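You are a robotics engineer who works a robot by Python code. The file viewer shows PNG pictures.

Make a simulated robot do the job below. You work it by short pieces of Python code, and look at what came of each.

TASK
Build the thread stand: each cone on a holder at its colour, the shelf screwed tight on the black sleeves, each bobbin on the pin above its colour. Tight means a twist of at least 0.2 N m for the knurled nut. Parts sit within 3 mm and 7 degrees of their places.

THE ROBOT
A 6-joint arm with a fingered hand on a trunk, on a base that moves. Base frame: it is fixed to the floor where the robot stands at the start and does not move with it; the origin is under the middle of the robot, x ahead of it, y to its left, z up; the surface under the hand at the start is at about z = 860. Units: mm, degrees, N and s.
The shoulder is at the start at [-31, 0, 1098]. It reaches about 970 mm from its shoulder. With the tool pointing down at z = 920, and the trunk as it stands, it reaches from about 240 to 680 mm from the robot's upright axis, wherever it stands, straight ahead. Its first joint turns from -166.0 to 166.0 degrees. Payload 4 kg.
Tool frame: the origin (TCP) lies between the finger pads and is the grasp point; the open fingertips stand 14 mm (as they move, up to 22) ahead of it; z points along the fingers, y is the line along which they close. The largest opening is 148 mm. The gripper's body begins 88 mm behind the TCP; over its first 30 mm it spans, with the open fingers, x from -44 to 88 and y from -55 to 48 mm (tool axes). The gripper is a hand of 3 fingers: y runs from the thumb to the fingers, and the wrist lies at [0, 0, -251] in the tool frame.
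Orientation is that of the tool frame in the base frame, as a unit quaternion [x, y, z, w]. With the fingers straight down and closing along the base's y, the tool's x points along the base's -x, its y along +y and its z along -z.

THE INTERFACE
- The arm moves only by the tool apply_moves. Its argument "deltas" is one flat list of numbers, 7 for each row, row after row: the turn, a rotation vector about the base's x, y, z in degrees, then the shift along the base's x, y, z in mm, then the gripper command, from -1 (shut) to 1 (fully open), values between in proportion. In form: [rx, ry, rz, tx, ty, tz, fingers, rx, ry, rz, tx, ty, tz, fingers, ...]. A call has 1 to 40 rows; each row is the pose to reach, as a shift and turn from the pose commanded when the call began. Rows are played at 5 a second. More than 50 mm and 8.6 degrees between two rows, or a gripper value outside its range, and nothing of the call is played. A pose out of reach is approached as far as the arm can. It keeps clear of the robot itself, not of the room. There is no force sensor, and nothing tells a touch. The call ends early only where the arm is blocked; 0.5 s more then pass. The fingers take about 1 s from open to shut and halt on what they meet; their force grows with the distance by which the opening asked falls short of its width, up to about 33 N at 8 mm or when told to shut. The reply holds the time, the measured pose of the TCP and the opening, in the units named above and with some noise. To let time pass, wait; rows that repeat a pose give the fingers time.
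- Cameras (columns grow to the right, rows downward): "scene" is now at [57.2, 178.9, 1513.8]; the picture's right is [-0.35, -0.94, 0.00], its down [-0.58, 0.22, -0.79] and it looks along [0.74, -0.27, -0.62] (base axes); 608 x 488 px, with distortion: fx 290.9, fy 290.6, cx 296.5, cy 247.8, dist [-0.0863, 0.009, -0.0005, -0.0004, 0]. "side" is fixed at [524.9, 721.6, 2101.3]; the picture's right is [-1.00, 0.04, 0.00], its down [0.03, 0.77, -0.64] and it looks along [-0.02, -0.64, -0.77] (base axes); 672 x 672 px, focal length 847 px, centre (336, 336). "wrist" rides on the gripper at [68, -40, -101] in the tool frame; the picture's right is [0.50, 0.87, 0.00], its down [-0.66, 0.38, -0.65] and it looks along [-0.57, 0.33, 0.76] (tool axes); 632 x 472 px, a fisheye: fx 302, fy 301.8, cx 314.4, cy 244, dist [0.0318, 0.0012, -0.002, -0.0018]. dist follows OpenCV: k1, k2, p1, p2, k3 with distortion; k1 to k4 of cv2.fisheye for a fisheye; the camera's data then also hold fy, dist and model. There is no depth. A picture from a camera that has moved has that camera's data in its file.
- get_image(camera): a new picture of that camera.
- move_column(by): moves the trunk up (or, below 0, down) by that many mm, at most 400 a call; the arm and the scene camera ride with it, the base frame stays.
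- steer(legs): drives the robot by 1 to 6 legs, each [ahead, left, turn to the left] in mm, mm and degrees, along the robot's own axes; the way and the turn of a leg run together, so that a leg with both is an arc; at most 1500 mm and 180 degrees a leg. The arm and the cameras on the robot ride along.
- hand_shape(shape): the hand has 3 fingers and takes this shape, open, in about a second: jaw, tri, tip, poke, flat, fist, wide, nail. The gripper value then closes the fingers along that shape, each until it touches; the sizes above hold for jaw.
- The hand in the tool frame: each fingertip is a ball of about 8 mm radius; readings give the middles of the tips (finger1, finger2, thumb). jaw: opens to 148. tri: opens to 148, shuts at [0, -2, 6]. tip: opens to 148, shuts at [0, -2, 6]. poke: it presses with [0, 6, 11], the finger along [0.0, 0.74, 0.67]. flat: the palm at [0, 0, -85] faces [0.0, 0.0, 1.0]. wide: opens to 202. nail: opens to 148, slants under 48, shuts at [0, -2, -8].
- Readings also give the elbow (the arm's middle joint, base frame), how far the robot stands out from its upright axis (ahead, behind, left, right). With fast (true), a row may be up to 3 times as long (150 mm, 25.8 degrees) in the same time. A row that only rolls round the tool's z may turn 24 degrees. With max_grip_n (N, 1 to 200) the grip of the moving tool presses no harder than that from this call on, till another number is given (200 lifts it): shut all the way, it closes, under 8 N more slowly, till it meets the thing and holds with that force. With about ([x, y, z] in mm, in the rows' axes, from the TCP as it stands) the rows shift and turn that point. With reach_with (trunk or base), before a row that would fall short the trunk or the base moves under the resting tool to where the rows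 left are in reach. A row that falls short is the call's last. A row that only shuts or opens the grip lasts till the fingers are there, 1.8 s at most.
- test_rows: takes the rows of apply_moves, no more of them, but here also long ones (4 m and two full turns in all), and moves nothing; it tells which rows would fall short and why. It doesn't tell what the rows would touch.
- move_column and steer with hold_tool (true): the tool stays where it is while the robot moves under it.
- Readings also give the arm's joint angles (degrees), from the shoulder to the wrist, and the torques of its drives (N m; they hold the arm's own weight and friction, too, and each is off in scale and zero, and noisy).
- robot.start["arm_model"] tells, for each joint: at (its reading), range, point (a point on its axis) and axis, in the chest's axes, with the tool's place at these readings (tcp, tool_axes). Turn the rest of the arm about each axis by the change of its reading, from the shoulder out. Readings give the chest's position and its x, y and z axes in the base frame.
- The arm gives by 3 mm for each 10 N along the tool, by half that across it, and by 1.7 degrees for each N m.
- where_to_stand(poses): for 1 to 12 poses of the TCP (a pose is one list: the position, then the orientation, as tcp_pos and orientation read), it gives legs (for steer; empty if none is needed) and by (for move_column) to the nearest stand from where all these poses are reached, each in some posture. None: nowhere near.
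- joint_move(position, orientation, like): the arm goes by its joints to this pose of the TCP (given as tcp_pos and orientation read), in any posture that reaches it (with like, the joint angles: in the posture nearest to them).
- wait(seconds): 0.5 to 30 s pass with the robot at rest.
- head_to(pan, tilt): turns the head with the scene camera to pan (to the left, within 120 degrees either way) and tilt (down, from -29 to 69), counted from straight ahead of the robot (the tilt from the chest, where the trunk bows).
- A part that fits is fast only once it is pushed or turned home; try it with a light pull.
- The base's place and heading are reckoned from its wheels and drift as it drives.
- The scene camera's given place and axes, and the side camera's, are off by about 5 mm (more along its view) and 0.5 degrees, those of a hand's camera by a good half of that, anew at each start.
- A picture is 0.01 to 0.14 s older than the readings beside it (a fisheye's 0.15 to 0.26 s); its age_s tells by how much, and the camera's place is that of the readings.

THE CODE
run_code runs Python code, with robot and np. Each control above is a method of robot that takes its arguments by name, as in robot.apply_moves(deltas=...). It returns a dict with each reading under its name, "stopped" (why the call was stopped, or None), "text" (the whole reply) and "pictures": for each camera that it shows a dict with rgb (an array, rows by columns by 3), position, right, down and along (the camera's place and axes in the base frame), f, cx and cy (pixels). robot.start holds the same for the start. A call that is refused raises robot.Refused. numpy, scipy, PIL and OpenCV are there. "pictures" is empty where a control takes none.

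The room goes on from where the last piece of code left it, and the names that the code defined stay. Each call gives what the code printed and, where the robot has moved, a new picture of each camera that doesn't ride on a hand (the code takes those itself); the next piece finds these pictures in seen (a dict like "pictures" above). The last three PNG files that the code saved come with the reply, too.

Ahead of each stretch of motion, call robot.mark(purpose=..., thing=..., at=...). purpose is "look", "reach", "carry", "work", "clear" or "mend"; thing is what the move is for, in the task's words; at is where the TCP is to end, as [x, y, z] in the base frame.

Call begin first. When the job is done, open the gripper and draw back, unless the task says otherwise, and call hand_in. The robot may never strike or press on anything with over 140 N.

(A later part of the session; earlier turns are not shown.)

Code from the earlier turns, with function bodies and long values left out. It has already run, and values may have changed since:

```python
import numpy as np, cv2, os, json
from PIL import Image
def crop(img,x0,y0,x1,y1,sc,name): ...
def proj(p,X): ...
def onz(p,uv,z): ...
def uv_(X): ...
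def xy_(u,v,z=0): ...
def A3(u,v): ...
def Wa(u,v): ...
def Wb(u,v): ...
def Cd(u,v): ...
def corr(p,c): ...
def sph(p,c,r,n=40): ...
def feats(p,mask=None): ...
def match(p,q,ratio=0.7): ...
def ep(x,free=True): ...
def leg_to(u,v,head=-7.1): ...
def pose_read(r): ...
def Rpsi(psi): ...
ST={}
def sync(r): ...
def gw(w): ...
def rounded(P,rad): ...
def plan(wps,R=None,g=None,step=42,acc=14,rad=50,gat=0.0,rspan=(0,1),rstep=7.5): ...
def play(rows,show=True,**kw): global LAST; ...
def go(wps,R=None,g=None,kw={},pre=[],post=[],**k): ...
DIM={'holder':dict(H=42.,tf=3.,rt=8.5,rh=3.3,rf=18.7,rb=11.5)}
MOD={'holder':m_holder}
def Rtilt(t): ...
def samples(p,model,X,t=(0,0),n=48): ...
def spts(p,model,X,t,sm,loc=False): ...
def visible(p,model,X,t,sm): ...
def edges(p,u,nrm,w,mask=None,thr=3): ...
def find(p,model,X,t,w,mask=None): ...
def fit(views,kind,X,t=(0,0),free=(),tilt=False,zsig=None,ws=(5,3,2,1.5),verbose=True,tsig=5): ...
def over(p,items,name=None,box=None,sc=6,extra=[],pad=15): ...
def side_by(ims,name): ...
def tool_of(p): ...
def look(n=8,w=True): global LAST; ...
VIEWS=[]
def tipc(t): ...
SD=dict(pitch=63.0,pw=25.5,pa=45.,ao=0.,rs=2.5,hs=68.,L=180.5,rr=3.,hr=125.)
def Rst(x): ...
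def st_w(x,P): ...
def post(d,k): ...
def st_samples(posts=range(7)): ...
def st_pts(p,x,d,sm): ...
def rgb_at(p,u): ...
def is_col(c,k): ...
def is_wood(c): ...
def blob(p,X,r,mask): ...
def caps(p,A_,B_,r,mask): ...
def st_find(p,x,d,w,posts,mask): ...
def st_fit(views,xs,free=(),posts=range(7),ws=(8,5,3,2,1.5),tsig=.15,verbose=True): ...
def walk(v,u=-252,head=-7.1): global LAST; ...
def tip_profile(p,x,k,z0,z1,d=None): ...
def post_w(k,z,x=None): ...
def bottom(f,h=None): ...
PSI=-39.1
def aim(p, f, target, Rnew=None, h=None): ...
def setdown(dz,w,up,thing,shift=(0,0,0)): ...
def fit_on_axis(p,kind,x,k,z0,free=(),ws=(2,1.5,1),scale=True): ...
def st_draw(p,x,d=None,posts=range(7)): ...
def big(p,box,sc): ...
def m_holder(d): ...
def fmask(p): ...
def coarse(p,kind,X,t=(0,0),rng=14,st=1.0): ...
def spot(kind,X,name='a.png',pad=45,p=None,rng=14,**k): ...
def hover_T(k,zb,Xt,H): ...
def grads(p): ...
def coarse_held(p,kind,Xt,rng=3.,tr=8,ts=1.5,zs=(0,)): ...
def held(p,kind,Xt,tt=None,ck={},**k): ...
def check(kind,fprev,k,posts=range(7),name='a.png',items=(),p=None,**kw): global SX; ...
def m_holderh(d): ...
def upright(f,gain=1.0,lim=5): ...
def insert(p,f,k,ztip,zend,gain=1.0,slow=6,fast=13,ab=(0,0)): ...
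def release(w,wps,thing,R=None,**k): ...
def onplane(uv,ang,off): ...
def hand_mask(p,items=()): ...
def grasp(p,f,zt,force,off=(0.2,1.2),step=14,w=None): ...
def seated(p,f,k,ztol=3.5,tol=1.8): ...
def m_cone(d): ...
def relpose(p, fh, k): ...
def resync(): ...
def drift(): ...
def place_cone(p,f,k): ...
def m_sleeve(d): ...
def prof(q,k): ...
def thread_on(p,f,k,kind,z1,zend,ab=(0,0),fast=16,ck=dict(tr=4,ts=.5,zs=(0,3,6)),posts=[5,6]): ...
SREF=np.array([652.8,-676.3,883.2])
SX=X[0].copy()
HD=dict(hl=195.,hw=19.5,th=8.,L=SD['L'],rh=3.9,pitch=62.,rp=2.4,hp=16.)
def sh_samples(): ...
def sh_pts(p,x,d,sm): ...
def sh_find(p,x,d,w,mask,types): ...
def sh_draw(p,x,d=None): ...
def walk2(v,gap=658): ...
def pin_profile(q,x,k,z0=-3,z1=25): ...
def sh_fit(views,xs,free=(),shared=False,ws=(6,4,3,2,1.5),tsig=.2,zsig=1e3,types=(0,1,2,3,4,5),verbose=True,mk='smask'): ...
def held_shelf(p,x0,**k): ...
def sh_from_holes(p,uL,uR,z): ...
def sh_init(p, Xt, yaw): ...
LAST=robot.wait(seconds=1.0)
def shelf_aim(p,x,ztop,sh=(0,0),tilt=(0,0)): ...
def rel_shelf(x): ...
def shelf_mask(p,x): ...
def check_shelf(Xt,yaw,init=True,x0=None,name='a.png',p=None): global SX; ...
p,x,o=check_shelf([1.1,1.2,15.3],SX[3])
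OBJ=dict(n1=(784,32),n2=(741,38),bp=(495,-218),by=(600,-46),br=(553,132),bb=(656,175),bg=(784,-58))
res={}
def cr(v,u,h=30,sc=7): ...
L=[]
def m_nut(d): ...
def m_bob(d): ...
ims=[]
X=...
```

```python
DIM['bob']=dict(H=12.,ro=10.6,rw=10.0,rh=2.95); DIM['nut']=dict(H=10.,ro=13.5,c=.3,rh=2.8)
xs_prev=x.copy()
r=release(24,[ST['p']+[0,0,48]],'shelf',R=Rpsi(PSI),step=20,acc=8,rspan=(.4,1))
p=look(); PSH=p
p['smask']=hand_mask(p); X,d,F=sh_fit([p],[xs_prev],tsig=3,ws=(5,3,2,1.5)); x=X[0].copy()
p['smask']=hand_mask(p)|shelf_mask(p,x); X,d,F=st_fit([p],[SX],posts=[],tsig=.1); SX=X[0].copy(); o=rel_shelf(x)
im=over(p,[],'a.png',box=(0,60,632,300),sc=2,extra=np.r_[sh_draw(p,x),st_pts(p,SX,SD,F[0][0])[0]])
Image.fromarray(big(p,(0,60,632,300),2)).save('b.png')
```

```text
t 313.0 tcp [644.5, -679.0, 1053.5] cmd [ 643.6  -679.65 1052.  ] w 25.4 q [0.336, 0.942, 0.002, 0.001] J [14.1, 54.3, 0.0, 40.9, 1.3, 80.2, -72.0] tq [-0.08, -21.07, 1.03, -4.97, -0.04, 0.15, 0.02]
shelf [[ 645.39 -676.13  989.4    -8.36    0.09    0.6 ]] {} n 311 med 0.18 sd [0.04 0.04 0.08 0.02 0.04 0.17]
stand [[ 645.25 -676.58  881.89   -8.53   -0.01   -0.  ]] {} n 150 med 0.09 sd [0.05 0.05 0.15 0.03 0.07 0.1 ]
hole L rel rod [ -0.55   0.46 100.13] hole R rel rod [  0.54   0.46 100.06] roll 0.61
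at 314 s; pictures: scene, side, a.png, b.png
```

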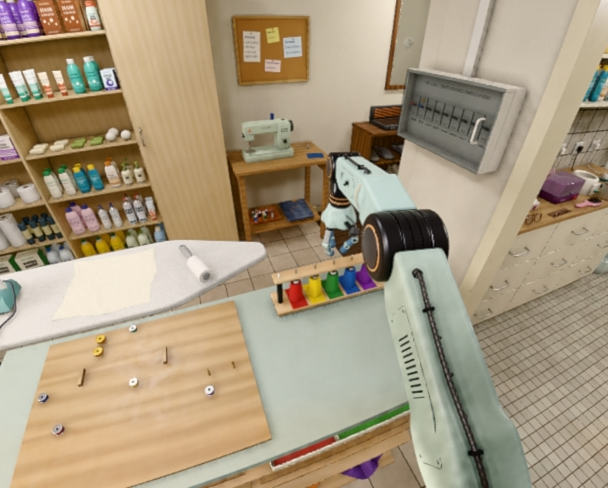

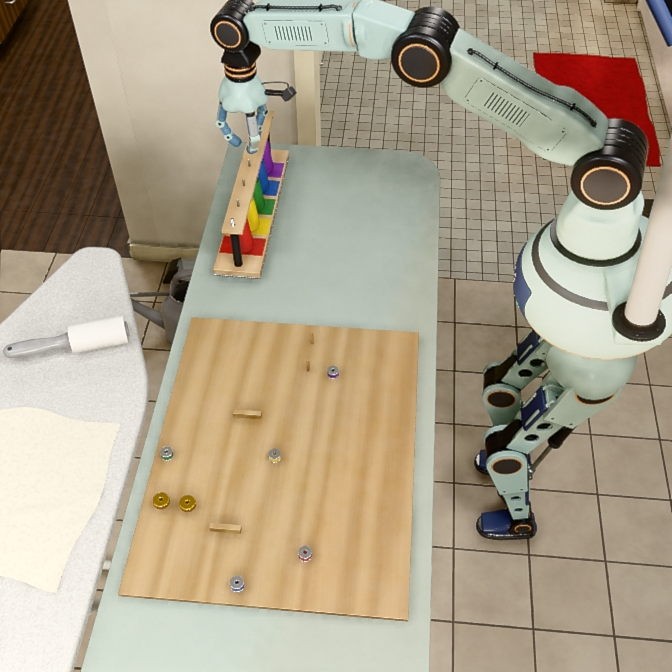

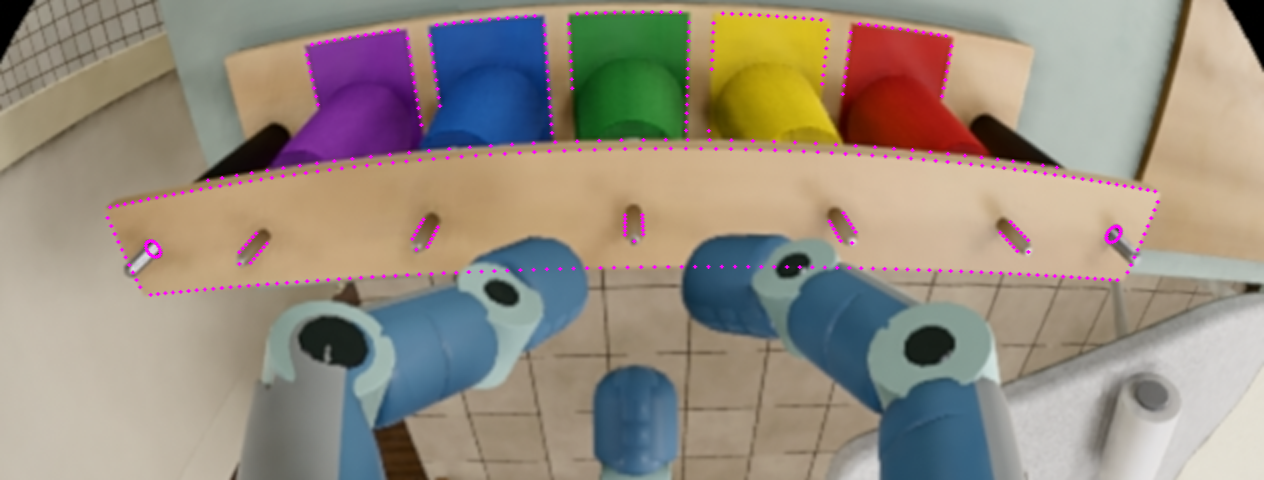

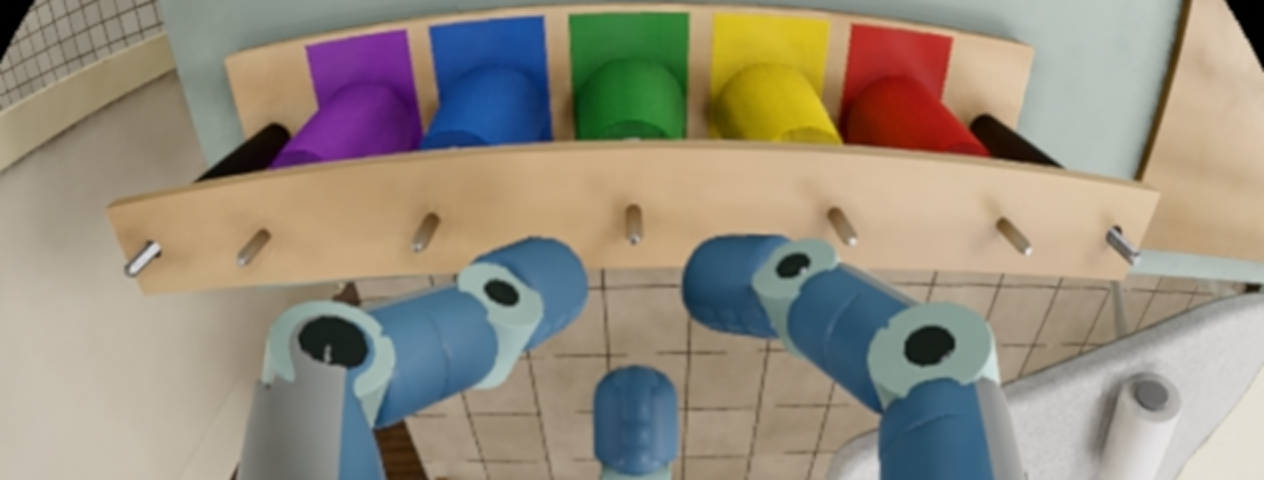

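```python
SHREL=x.copy(); SXREL=SX.copy()
Xn=np.r_[785,33,884.]+drift()
robot.mark(purpose='reach',thing='knurled nut',at=[float(Xn[0]),float(Xn[1]),885.])
r=walk2(-15,gap=656)
b=np.array(LAST['robot x, y, heading']); print(np.linalg.norm(Xn[:2]-b[:2]), drift())
```

```text
leg [4.7, 454.5, -0.1] t 318.1 base [73.6 21.  -7.4] [-257.03  -10.85] stopped None
tcp [701.9, -220.8, 1053.4] cmd [ 705.47 -228.57 1052.  ]
703.9509276463789 [-7.55 -0.28  0.  ]
at 318 s; pictures: scene, side
```

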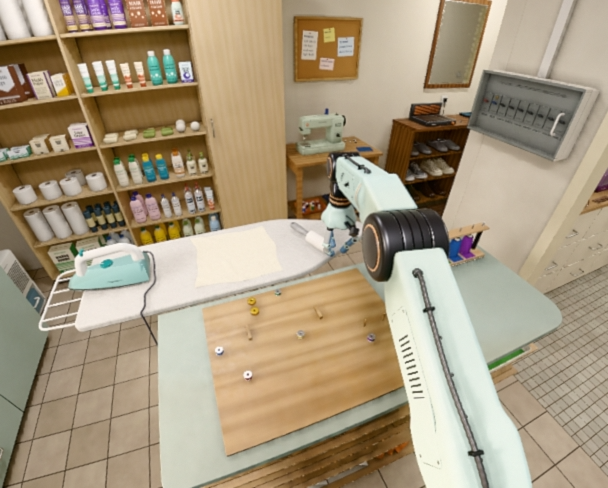

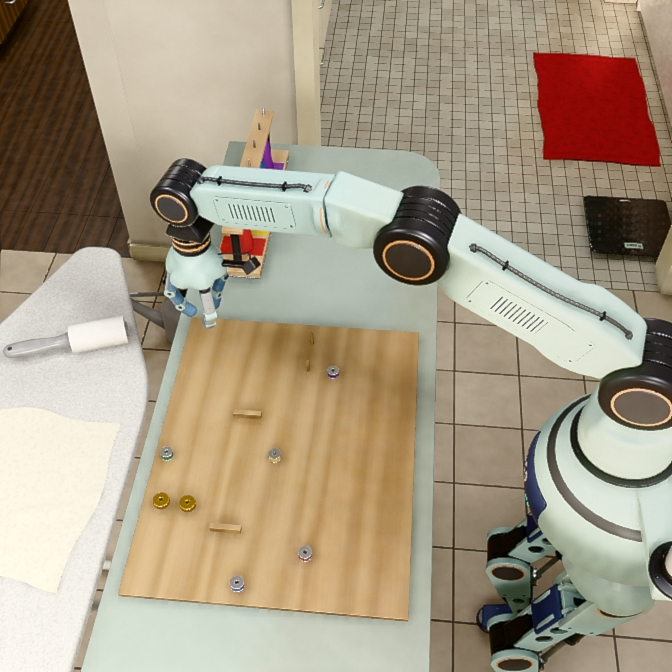

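```python
T=np.r_[Xn[:2]-[2,0],918.]
r=go([T+[-12,-25,50],T],Rpsi(PSI),g=gw(42),step=42,acc=12,rad=45)
p=look(); PN1=p; p['mask']=fmask(p)
crop(p['rgb'],220,40,420,260,5,'b.png')
print(p['T'],p['tips'])
```

```text
t 320.7 tcp [776.2, 33.0, 916.3] cmd [775.45  32.72 918.  ] w 43.4 q [0.335, 0.942, 0.0, 0.0] J [-7.9, 70.6, 0.0, 30.3, -0.7, 74.6, -50.1] tq [-0.47, -23.11, 0.84, -4.52, 0.0, 0.06, -0.03]
[777.6   32.75 917.21] [[ 24.6  14.    5.8]
 [-25.2  14.7   5.8]
 [  0.1 -28.8   5.6]]
at 321 s; pictures: scene, side, b.png
```

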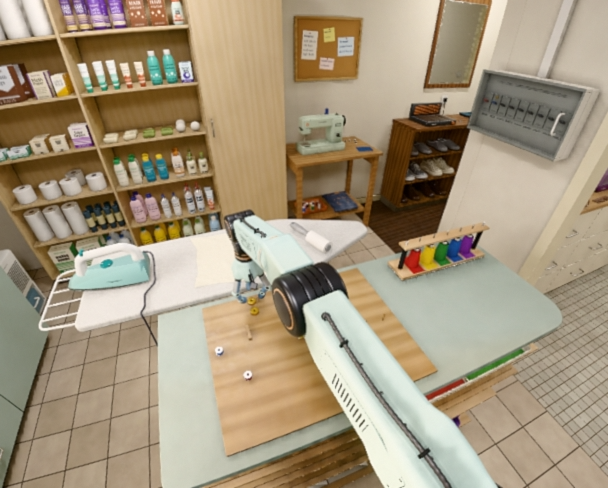

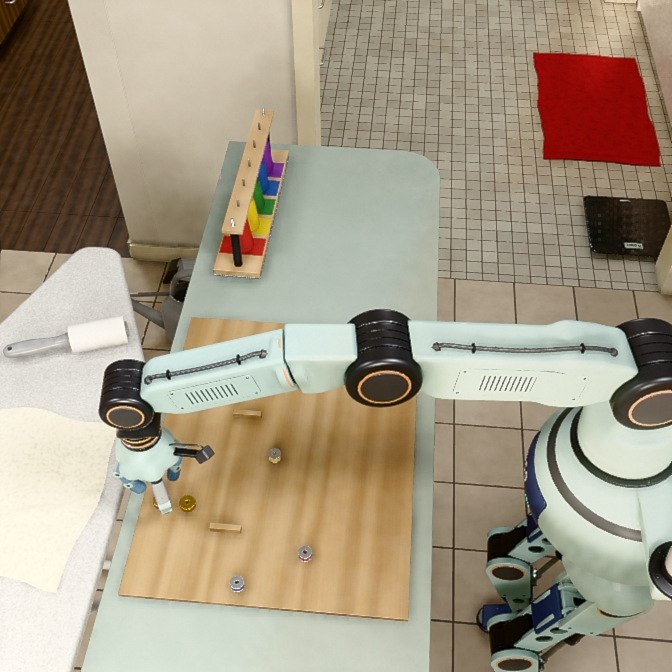

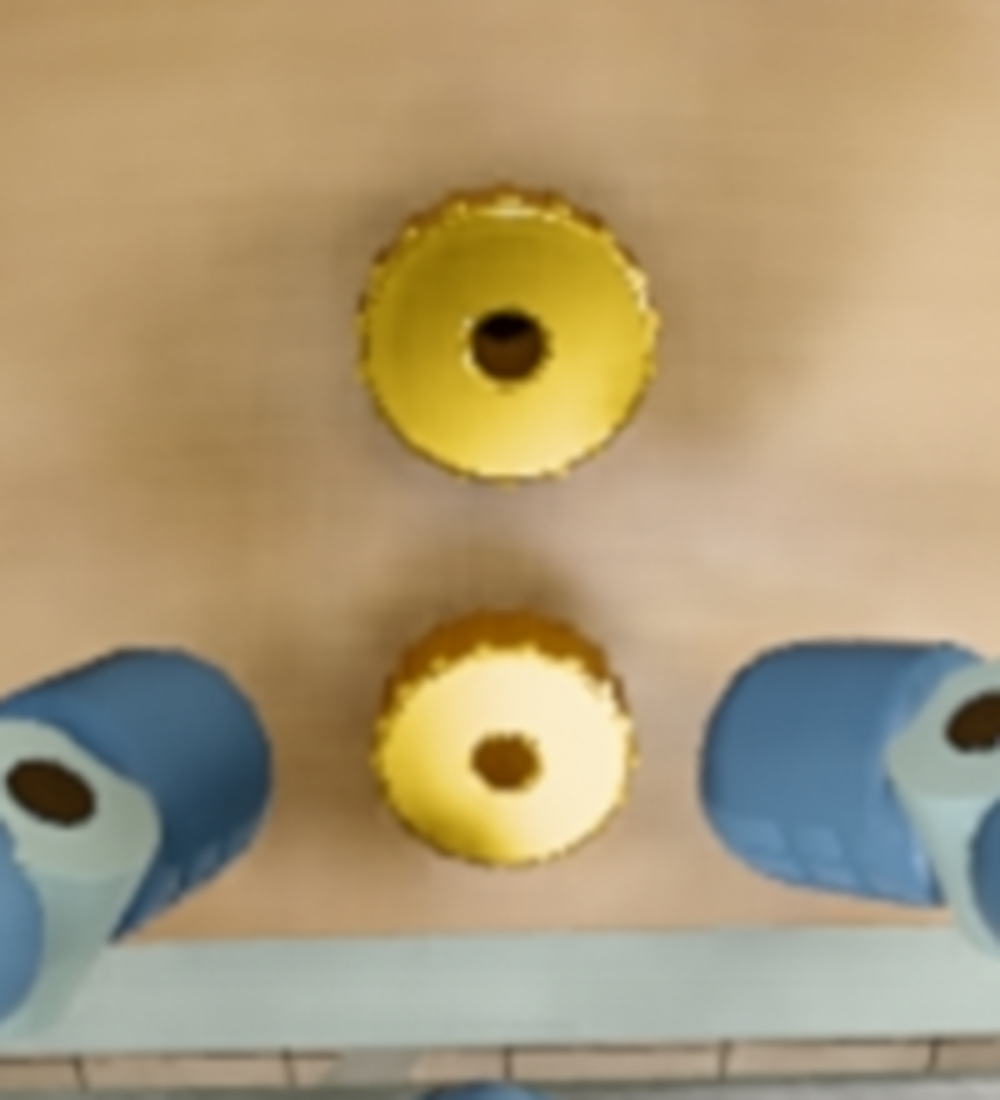

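```python
def m_nutT(d):
    H=d['H']
    return [(0,d['ro']-d['c']),(0,d['rh'])],[],[(-H,0,d['ro']-d['c'],d['ro']-d['c'])]
MOD['nutT']=m_nutT; DIM['nutT']=dict(DIM['nut'])
p=PN1
for z in (881,885):
    fs=[]
    for uv in ([321.2,192.2],[321.5,109]):
        X0=onz(p,np.array(uv),z); X0=np.ravel(X0)
        f=fit([p],'nut',X0,free=('H','ro','rh'),zsig=.01,ws=(2,1.5)); fs.append(f)
    print(z,np.linalg.norm(fs[0]['X']-fs[1]['X']))
over(p,fs,'a.png',sc=6)
ims=[]
for i in (52,53,58,0):
    v=VIEWS[i]; u=proj(v,np.array([[760,35,878.]]))[0]; ims.append(cr(v,u,26,7))
side_by(ims,'b.png')
```

```text
nut X [780.87  34.79 881.  ] t [-0.  0.] {'H': 10.19, 'ro': 13.14, 'rh': 3.45} n 115 med 0.31 sd [0.05 0.04 0.01 0.   0.  ]
nut X [736.78  41.65 881.  ] t [-0.  0.] {'H': 11.71, 'ro': 13.32, 'rh': 3.51} n 113 med 0.34 sd [0.04 0.04 0.01 0.   0.  ]
881 44.617727198106074
nut X [779.15  35.09 885.  ] t [-0.  0.] {'H': 9.54, 'ro': 13.46, 'rh': 3.31} n 114 med 0.36 sd [0.05 0.05 0.01 0.   0.  ]
nut X [736.15  41.46 885.  ] t [-0.  0.] {'H': 10.87, 'ro': 13.44, 'rh': 3.49} n 114 med 0.26 sd [0.03 0.03 0.01 0.   0.  ]
885 43.46798435020394
at 321 s; pictures: a.png, b.png
```

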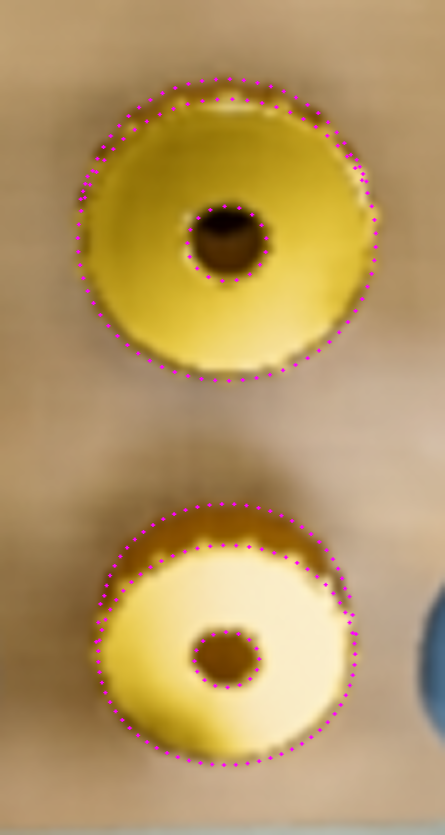

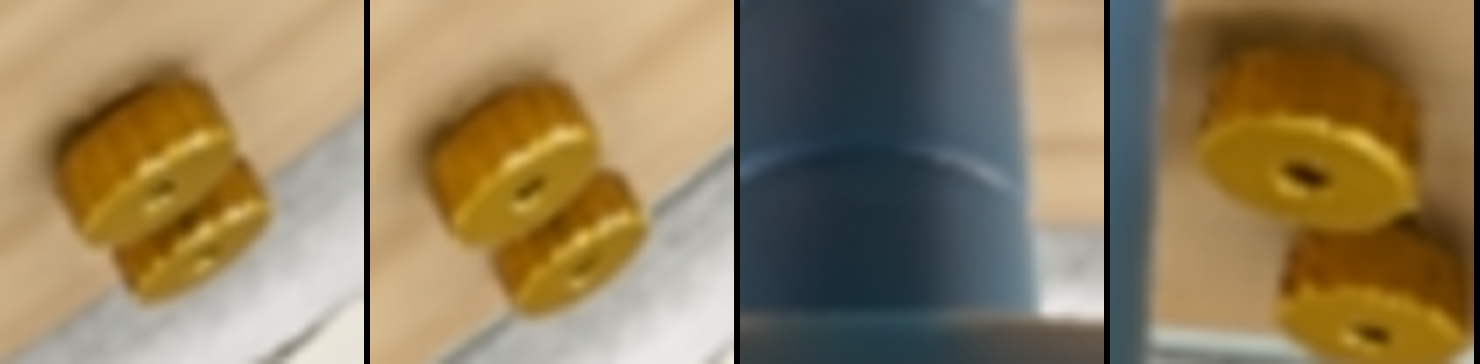

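```python
def m_nut(d):
    H=d['Hk']
    return [(0,d['ro']-d['c']),(0,d['rh']),(-H,d['ro']-d['c'],'near')],[(-H,0,d['ro'],d['ro'])],[(-H,0,d['ro']-d['c'],d['ro']-d['c'])]
MOD['nut']=m_nut; DIM['nut']=dict(H=14.,Hk=10.,ro=13.45,c=.3,rh=3.35)
f=fit([p],'nut',[779.15,35.09,885],zsig=.01,ws=(2,1.5))
r=grasp(p,f,1.5,12,step=10)
p=look(); print(LAST['joint torques'],LAST['width'],p['T'])
f=held(p,'nut',[0.2,1.2,1.5],ck=dict(tr=2,ts=1,zs=(-3,0,3,6)),free=('ro','rh','Hk'))
over(p,[f],'a.png',pad=40)
```

```text
nut X [779.24  35.1  885.  ] t [-0. -0.] {} n 115 med 0.42 sd [0.04 0.04 0.01 0.   0.  ]
t 324.0 tcp [777.9, 32.8, 887.4] cmd [776.49  34.02 887.29] w 22.3 q [0.335, 0.942, 0.0, 0.0] J [-7.9, 73.8, 0.0, 28.6, -0.7, 73.0, -50.1] tq [-1.19, -23.08, 1.18, -4.87, -0.07, 0.12, 0.04]
 tips [[15.7, 9.0, 4.7], [-16.2, 8.7, 4.6], [-0.6, -16.9, 5.2]] (array([-0.18,  0.91]), np.float64(17.816959271881174), np.float64(4.833333333333333))
[-1.1, -23.27, 1.04, -4.78, -0.05, 0.1, 0.03] 22.0 [777.86  35.49 886.61]
nut X [778.35  37.18 883.69] t [-2.71 -2.13] {'ro': 12.74, 'rh': 3.45, 'Hk': 10.82} n 64 med 0.15 sd [23.33  2.95 30.86  0.63  0.71]
 in tool [0.68 1.62 2.93] axis at tips [0.53 1.59] tips [0.04 1.38] 18.3 score 2.76
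at 325 s; pictures: scene, side, a.png
```

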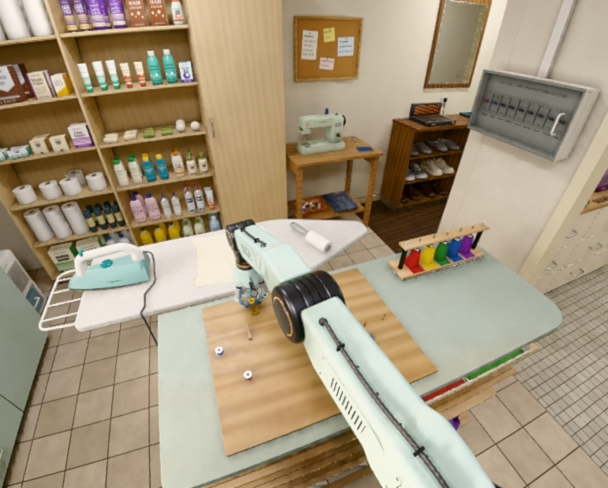

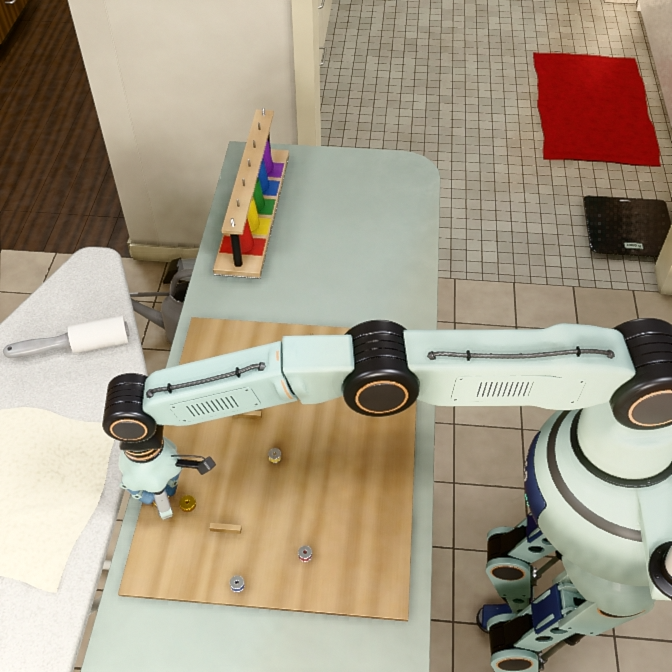

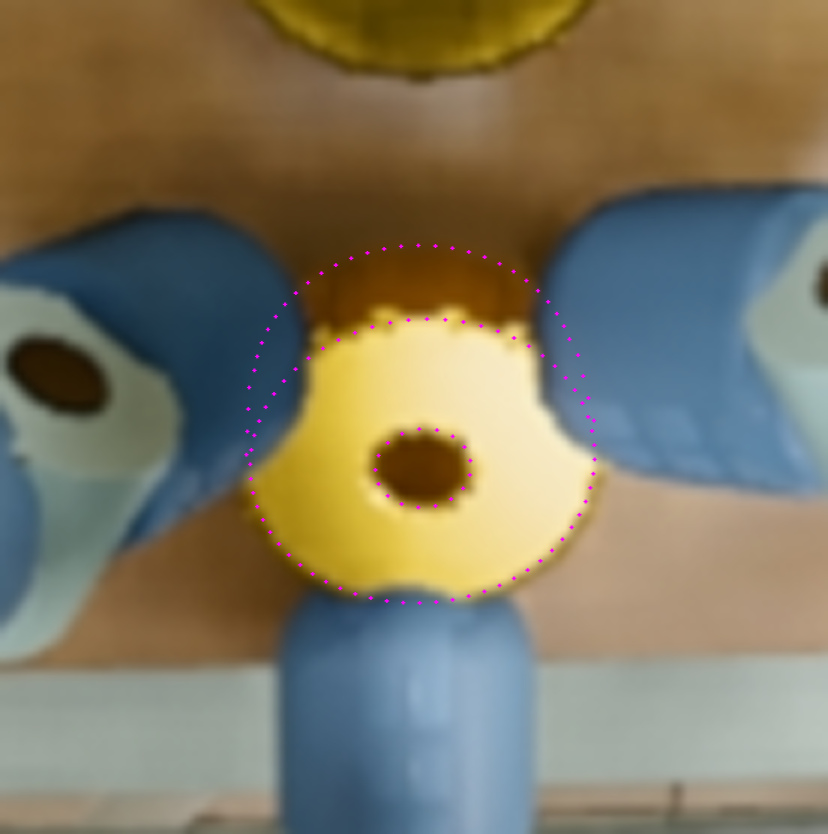

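```python
DIM['nut']=dict(H=13.,Hk=10.3,ro=12.85,c=.3,rh=3.45); FN=f
VS=-265
tgt=post_w(5,124+30+13+3)
robot.mark(purpose='carry',thing='knurled nut',at=[float(a) for a in post_w(5,124+13+2)])
du,dv=uv_(SX[:3])-uv_(SREF); b=np.array(LAST['robot x, y, heading']); bu,bv=uv_(b)
tu,tv=uv_(tgt); T=np.array(xy_(tu+(bu-(uv_(SREF)[0]-656+du)),tv+(bv-(VS+dv)),tgt[2])); print(T,np.linalg.norm(T[:2]-b[:2]))
P0=ST['p'].copy()
r=go([P0+[-3,0,60],T],Rpsi(PSI),step=42,acc=10,rad=45)
print(LAST['width'])
if r is not None and LAST['width']>18:
    r=walk2(VS,gap=656)
    p=look(); crop(p['rgb'],160,40,480,290,4,'b.png'); print(LAST['width'])
```

```text
[ 705.67 -247.59 1051.88] 686.8048024315057
t 327.4 tcp [705.1, -246.4, 1053.4] cmd [ 705.67 -247.59 1051.88] w 22.0 q [0.333, 0.943, 0.0, 0.0] J [15.9, 58.7, 0.0, 32.3, 1.3, 84.5, -74.2] tq [-0.54, -21.99, 0.9, -4.72, -0.16, 0.12, 0.06]
22.0
leg [-1.8, -255.5, 0.3] t 330.6 base [  38.4 -239.1   -6.8] [-259.81 -273.31] stopped None
tcp [674.3, -502.9, 1052.9] cmd [ 673.24 -501.16 1051.88]
22.5
at 331 s; pictures: scene, side, b.png
```

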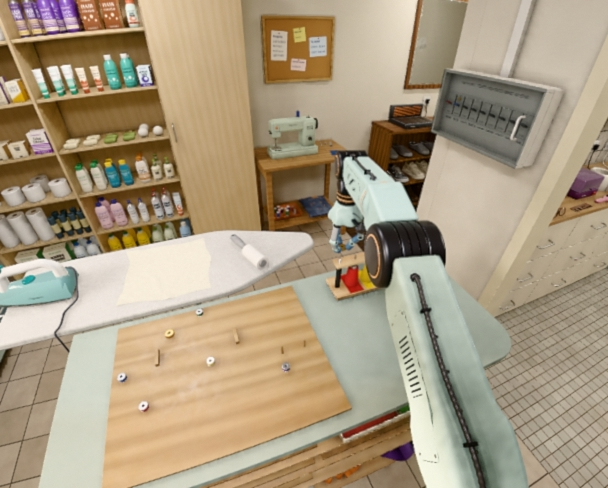

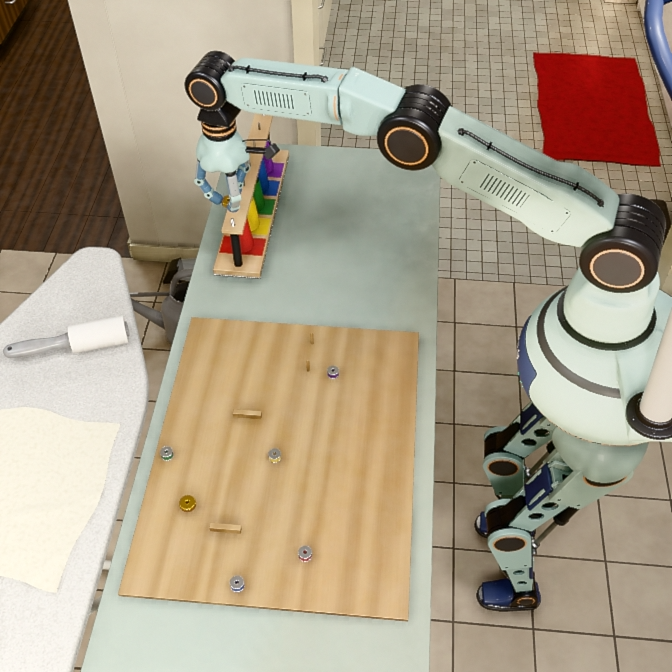

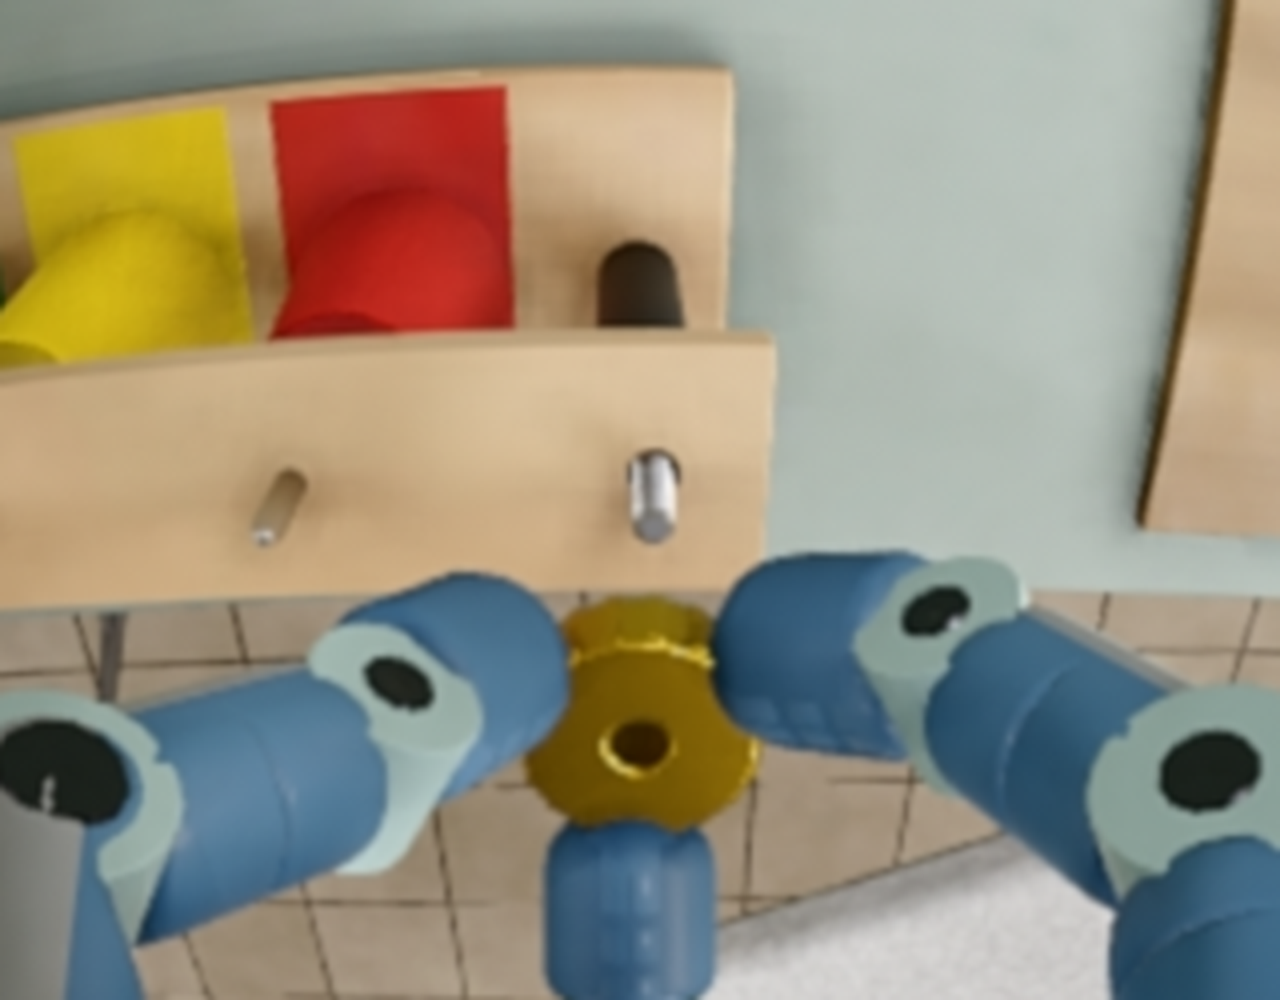

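```python
def sh_guess(sx):
    # shelf pose predicted from a stand pose
    loc=Rst(SXREL).T@(SHREL[:3]-SXREL[:3]); return np.r_[st_w(sx,loc)[0],sx[3]+SHREL[3]-SXREL[3],sx[4],sx[5]]
def sh_coarse(p,x,rng=10,types=(0,1,4,5)):
    sm=sh_samples(); sm=sm[np.isin(sm[:,0],types)]; P,T,vis=sh_pts(p,x,HD,sm); P,T=P[vis],T[vis]; ty=sm[vis,0]
    u=proj(p,P); tg=proj(p,P+T*.1)-u; n=np.c_[-tg[:,1],tg[:,0]]; n/=np.linalg.norm(n,axis=1)[:,None]+1e-12
    im=cv2.GaussianBlur(p['rgb'].astype(np.float32),(0,0),1.2); gx=cv2.Sobel(im,-1,1,0)/8; gy=cv2.Sobel(im,-1,0,1)/8
    gx[p['smask']]=0; gy[p['smask']]=0; Hh,Ww=im.shape[:2]; best=(-1,None)
    for dx in np.arange(-rng,rng+.1,1):
        for dy in np.arange(-rng,rng+.1,1):
            v=proj(p,P+[dx,dy,0]).round().astype(int); ok=(v[:,0]>0)&(v[:,0]<Ww)&(v[:,1]>0)&(v[:,1]<Hh); x_=np.clip(v[:,0],0,Ww-1); y_=np.clip(v[:,1],0,Hh-1)
            g=np.linalg.norm(gx[y_,x_]*n[:,:1]+gy[y_,x_]*n[:,1:],axis=1)*ok; s_=np.mean(np.sqrt(np.minimum(g,30)))
            if s_>best[0]: best=(s_,x+[dx,dy,0,0,0,0])
    return best[1]
def m_rod(d):
    return [(0,d['rt'],'far')],[(-d['H']+1,-1,d['r'],d['r'])],[(-d['H'],-.5,d['r'],d['r'])]
MOD['rod']=m_rod; DIM['rod']=dict(H=16.5,r=2.85,rt=2.6)
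def top_fit(p,items=(),rng=10,types=(0,1,2,3,5)):
    global SX,XS
    p['smask']=hand_mask(p,items); x=sh_coarse(p,sh_guess(SX),rng) if rng else sh_guess(SX)
    X,d,F=sh_fit([p],[x],tsig=.3,ws=(3,2,1.5),types=types); x=X[0].copy(); XS=x
    s0=SX.copy(); s0[:3]+=x[:3]-sh_guess(SX)[:3]; 
    p['smask']=hand_mask(p,items)|shelf_mask(p,x); X,d,F=st_fit([p],[s0],posts=[],tsig=.2,ws=(4,3,2,1.5)); SX=X[0].copy(); rel_shelf(x)
    return x,np.r_[sh_draw(p,x),st_pts(p,SX,SD,F[0][0])[0]]
f=held(p,'nut',[0.3,1.4,3.2],ck=dict(tr=4,ts=1,zs=(-2,0,2)),zsig=1.5)
x,E=top_fit(p,[f])
R0=st_w(x,[0,HD['L'],16.5])[0]
fr=fit([p],'rod',R0,zsig=.5,ws=(3,2,1.5),free=('r',)); print('rod in shelf frame',Rst(x).T@(fr['X']-x[:3]),'rod in stand',Rst(SX).T@(fr['X']-SX[:3]))
print('nut bottom rel rod tip',Rst(SX).T@(bottom(f)-fr['X']))
over(p,[f,fr],'a.png',box=(220,100,400,260),sc=6,extra=E); over(p,[f,fr],'b.png',box=(0,40,632,300),sc=2,extra=E)
```

```text
nut X [ 673.44 -500.18 1053.81] t [1.46 1.12] {} n 61 med 0.27 sd [0.2  0.06 0.28 0.59 0.37]
 in tool [ 2.12  0.33 -0.37] axis at tips [2.31 0.36] tips [0.05 1.34] 17.6 score 2.75
shelf [[ 645.47 -673.09  990.93   -8.32    0.04    0.63]] {} n 208 med 0.12 sd [0.06 0.07 0.17 0.03 0.08 0.19]
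stand [[ 645.27 -673.41  883.34   -8.47    0.03    0.02]] {} n 122 med 0.06 sd [0.06 0.14 0.31 0.04 0.11 0.19]
hole L rel rod [-0.43  0.39 99.95] hole R rel rod [  0.5    0.39 100.42] roll 0.61
rod X [ 671.73 -497.11 1007.28] t [ 0. -0.] {'r': 3.1} n 18 med 0.14 sd [0.29 0.06 0.5  0.   0.  ]
rod in shelf frame [  0.35 177.92  16.5 ] rod in stand [  0.17 178.34 123.85]
nut bottom rel rod tip [ 1.83 -2.48 33.55]
at 331 s; pictures: a.png, b.png
```

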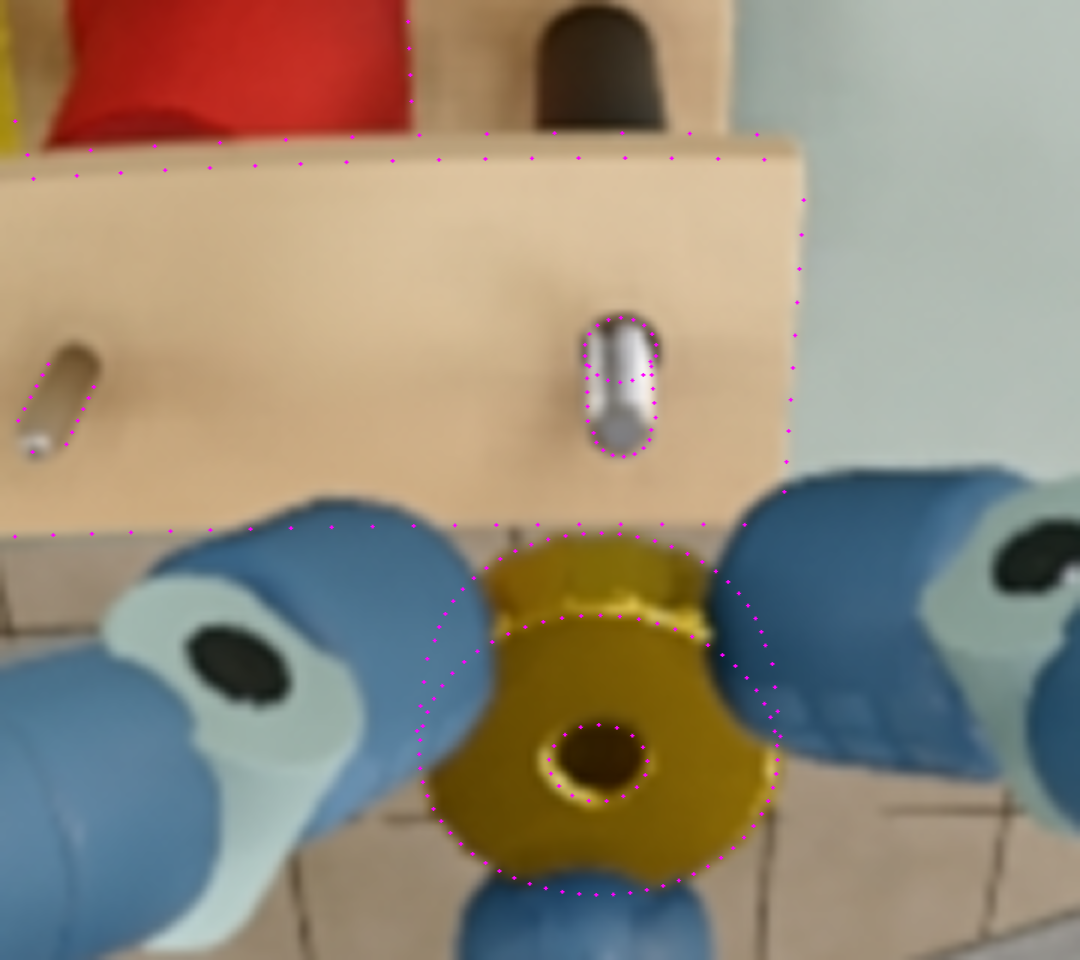

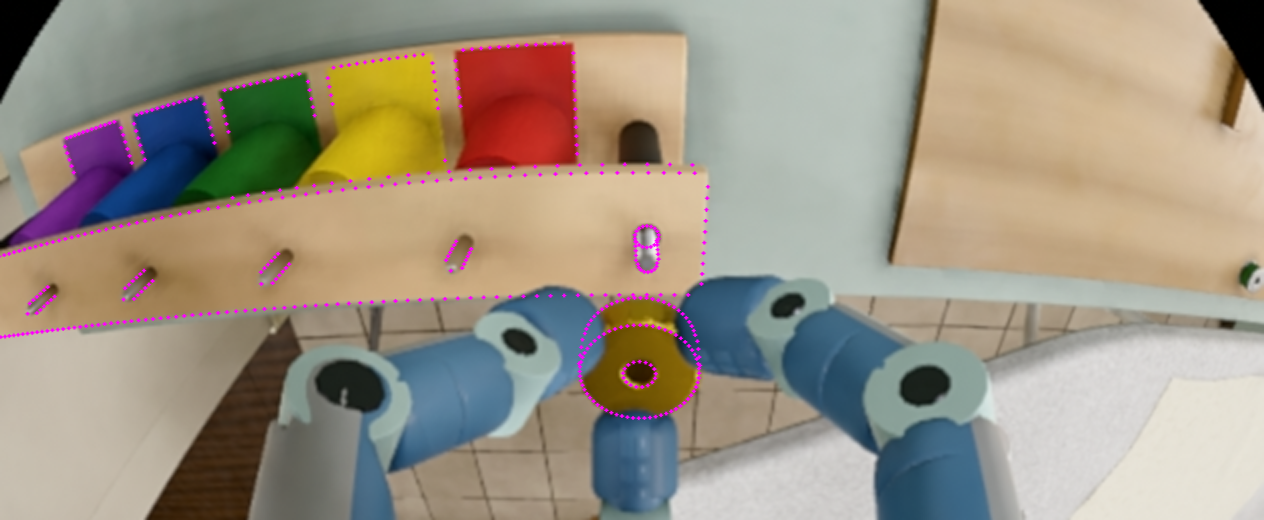

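```python
RODL={5:np.array([0.25,177.95,16.5])}
NX=np.array([0.2,1.45,2.7])
def nut_rel(p,x,k,Xt=None,H=13):
    Xt=NX if Xt is None else Xt
    b=p['T']+p['Rt'].apply(Xt+[0,0,H]); tip=st_w(x,RODL[k])[0]; e=b-tip
    print('nut bottom rel rod tip (a,b,z)',Rst(SX).T@e); return e
e=nut_rel(p,x,5)
T=ST['p']-e+[0,0,3]
r=go([T+[0,0,12],T],Rpsi(PSI),step=10,acc=5,rad=6)
p=look(); f=held(p,'nut',[0.3,1.4,3.2],ck=dict(tr=4,ts=1,zs=(-2,0,2)),zsig=1.5)
x,E=top_fit(p,[f],rng=3); e=nut_rel(p,x,5); print(LAST['joint torques'],p['Rt'].apply([0,0,1]))
over(p,[f],'a.png',box=(220,100,400,260),sc=6,extra=E)
```

```text
nut bottom rel rod tip (a,b,z) [ 4.48 -2.79 30.48]
t 332.6 tcp [669.4, -499.1, 1025.5] cmd [ 670.27 -499.47 1025.43] w 22.5 q [0.333, 0.943, 0.001, 0.001] J [15.8, 57.3, 0.0, 39.7, 1.3, 78.6, -73.6] tq [-0.08, -22.23, 0.85, -5.01, -0.08, 0.11, 0.02]
nut X [ 669.94 -495.52 1025.12] t [1.28 0.54] {} n 61 med 0.25 sd [0.19 0.06 0.28 0.6  0.36]
 in tool [1.81 0.58 0.14] axis at tips [1.93 0.64] tips [0.72 1.42] 17.7 score 2.68
shelf [[ 646.18 -671.65  990.23   -8.28   -0.09    0.44]] {} n 164 med 0.16 sd [0.07 0.12 0.17 0.05 0.11 0.19]
stand [[ 645.98 -672.09  882.7    -8.44   -0.06    0.01]] {} n 125 med 0.06 sd [0.06 0.13 0.27 0.04 0.1  0.19]
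hole L rel rod [-0.41  0.34 99.83] hole R rel rod [  0.58   0.34 100.43] roll 0.42
nut bottom rel rod tip (a,b,z) [-0.39 -0.36  3.32]
[0.12, -22.24, 0.93, -4.8, -0.1, 0.1, 0.01] [ 0.  0. -1.]
at 333 s; pictures: scene, side, a.png
```

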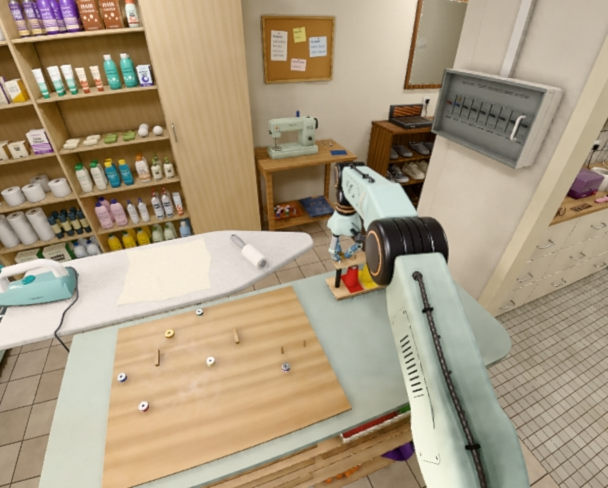

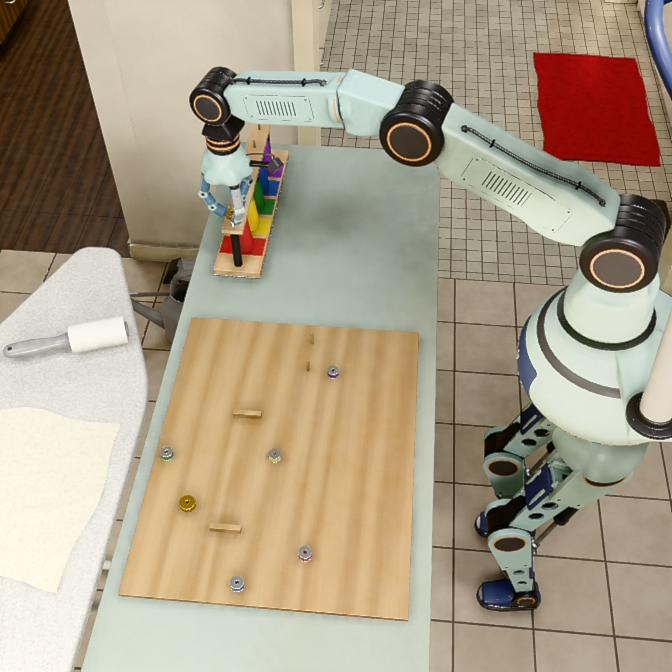

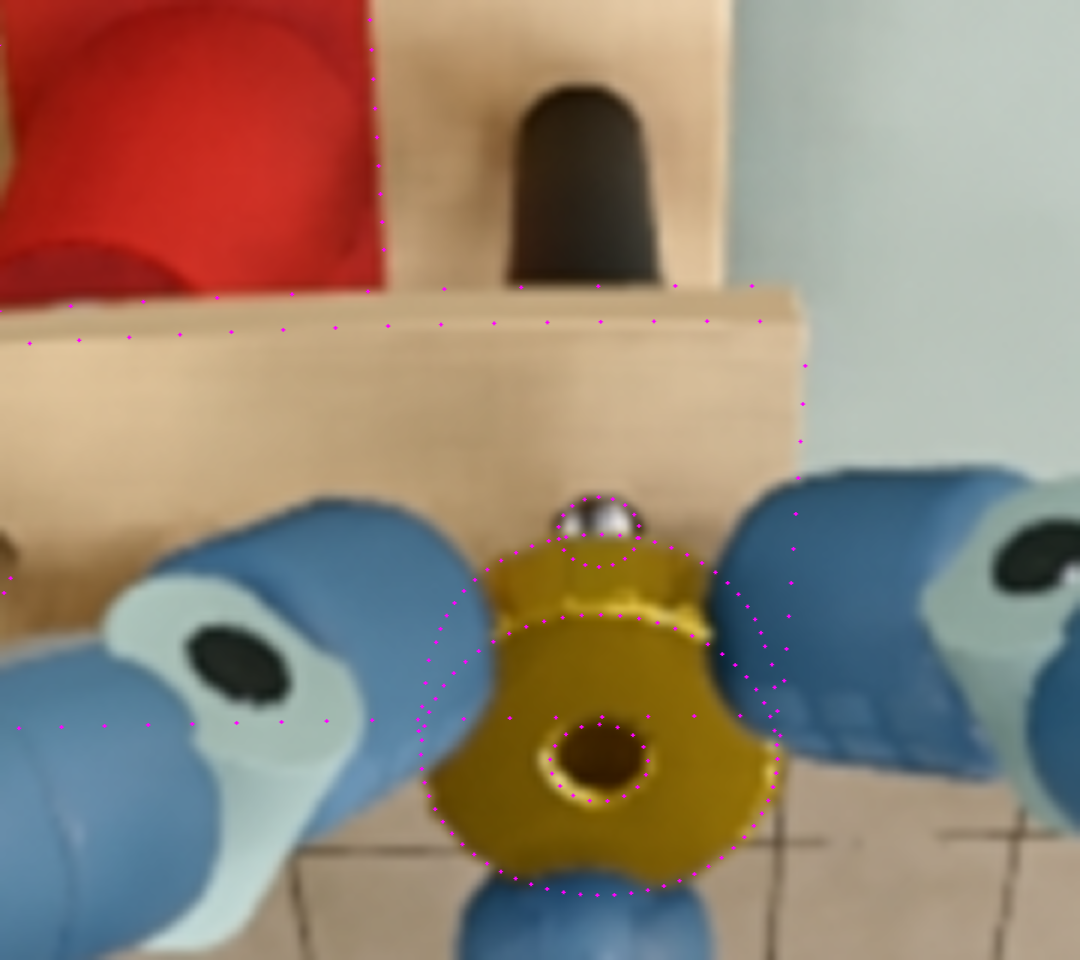

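```python
def tq(n=6):
    L=[robot.get_image(camera='wrist') for _ in range(n)]
    return np.mean([l['joint torques'] for l in L],0) if 'joint torques' in L[0] else None
t0=tq(); print(t0)
T1=ST['p']-np.r_[e[:2],0]+[0,0,-1.5]; T2=T1+[0,0,-5.5]
rows=[np.r_[0,0,0,T1-ST['p'],-1]]+[np.r_[0,0,0,T1+(T2-T1)*(i+1)/3-ST['p'],-1] for i in range(3)]
r=play(rows)
p=look(); f=held(p,'nut',[0.3,1.4,3.2],ck=dict(tr=4,ts=1,zs=(-2,0,2)),zsig=1.5)
x,E=top_fit(p,[f],rng=2); e=nut_rel(p,x,5); print(LAST['joint torques'],tq())
over(p,[f],'a.png',box=(220,100,400,260),sc=6,extra=E)
```

```text
None
t 334.1 tcp [670.4, -497.2, 1021.1] cmd [ 670.71 -499.18 1018.43] w 23.0 q [0.335, 0.942, -0.001, 0.002] J [15.7, 57.4, 0.0, 40.4, 1.3, 77.7, -73.6] tq [1.02, -18.0, 1.09, -2.68, -0.3, 0.13, 0.0]
nut X [ 669.33 -495.75 1023.13] t [ 0.67 -1.  ] {} n 60 med 0.33 sd [0.21 0.08 0.29 0.66 0.42]
 in tool [ 1.82  1.17 -0.78] axis at tips [1.81 1.29] tips [0.68 1.31] 17.6 score 2.62
shelf [[ 644.84 -673.41  991.83   -8.35   -0.17    0.42]] {} n 156 med 0.13 sd [0.07 0.13 0.17 0.05 0.11 0.19]
stand [[ 644.67 -673.99  884.34   -8.51   -0.14    0.04]] {} n 125 med 0.08 sd [0.06 0.13 0.27 0.03 0.09 0.19]
hole L rel rod [-0.49  0.33 99.82] hole R rel rod [  0.48   0.33 100.36] roll 0.37
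nut bottom rel rod tip (a,b,z) [-0.33  0.7  -0.96]
[0.81, -17.79, 0.88, -2.84, -0.33, 0.14, -0.04] None
at 335 s; pictures: scene, side, a.png
```

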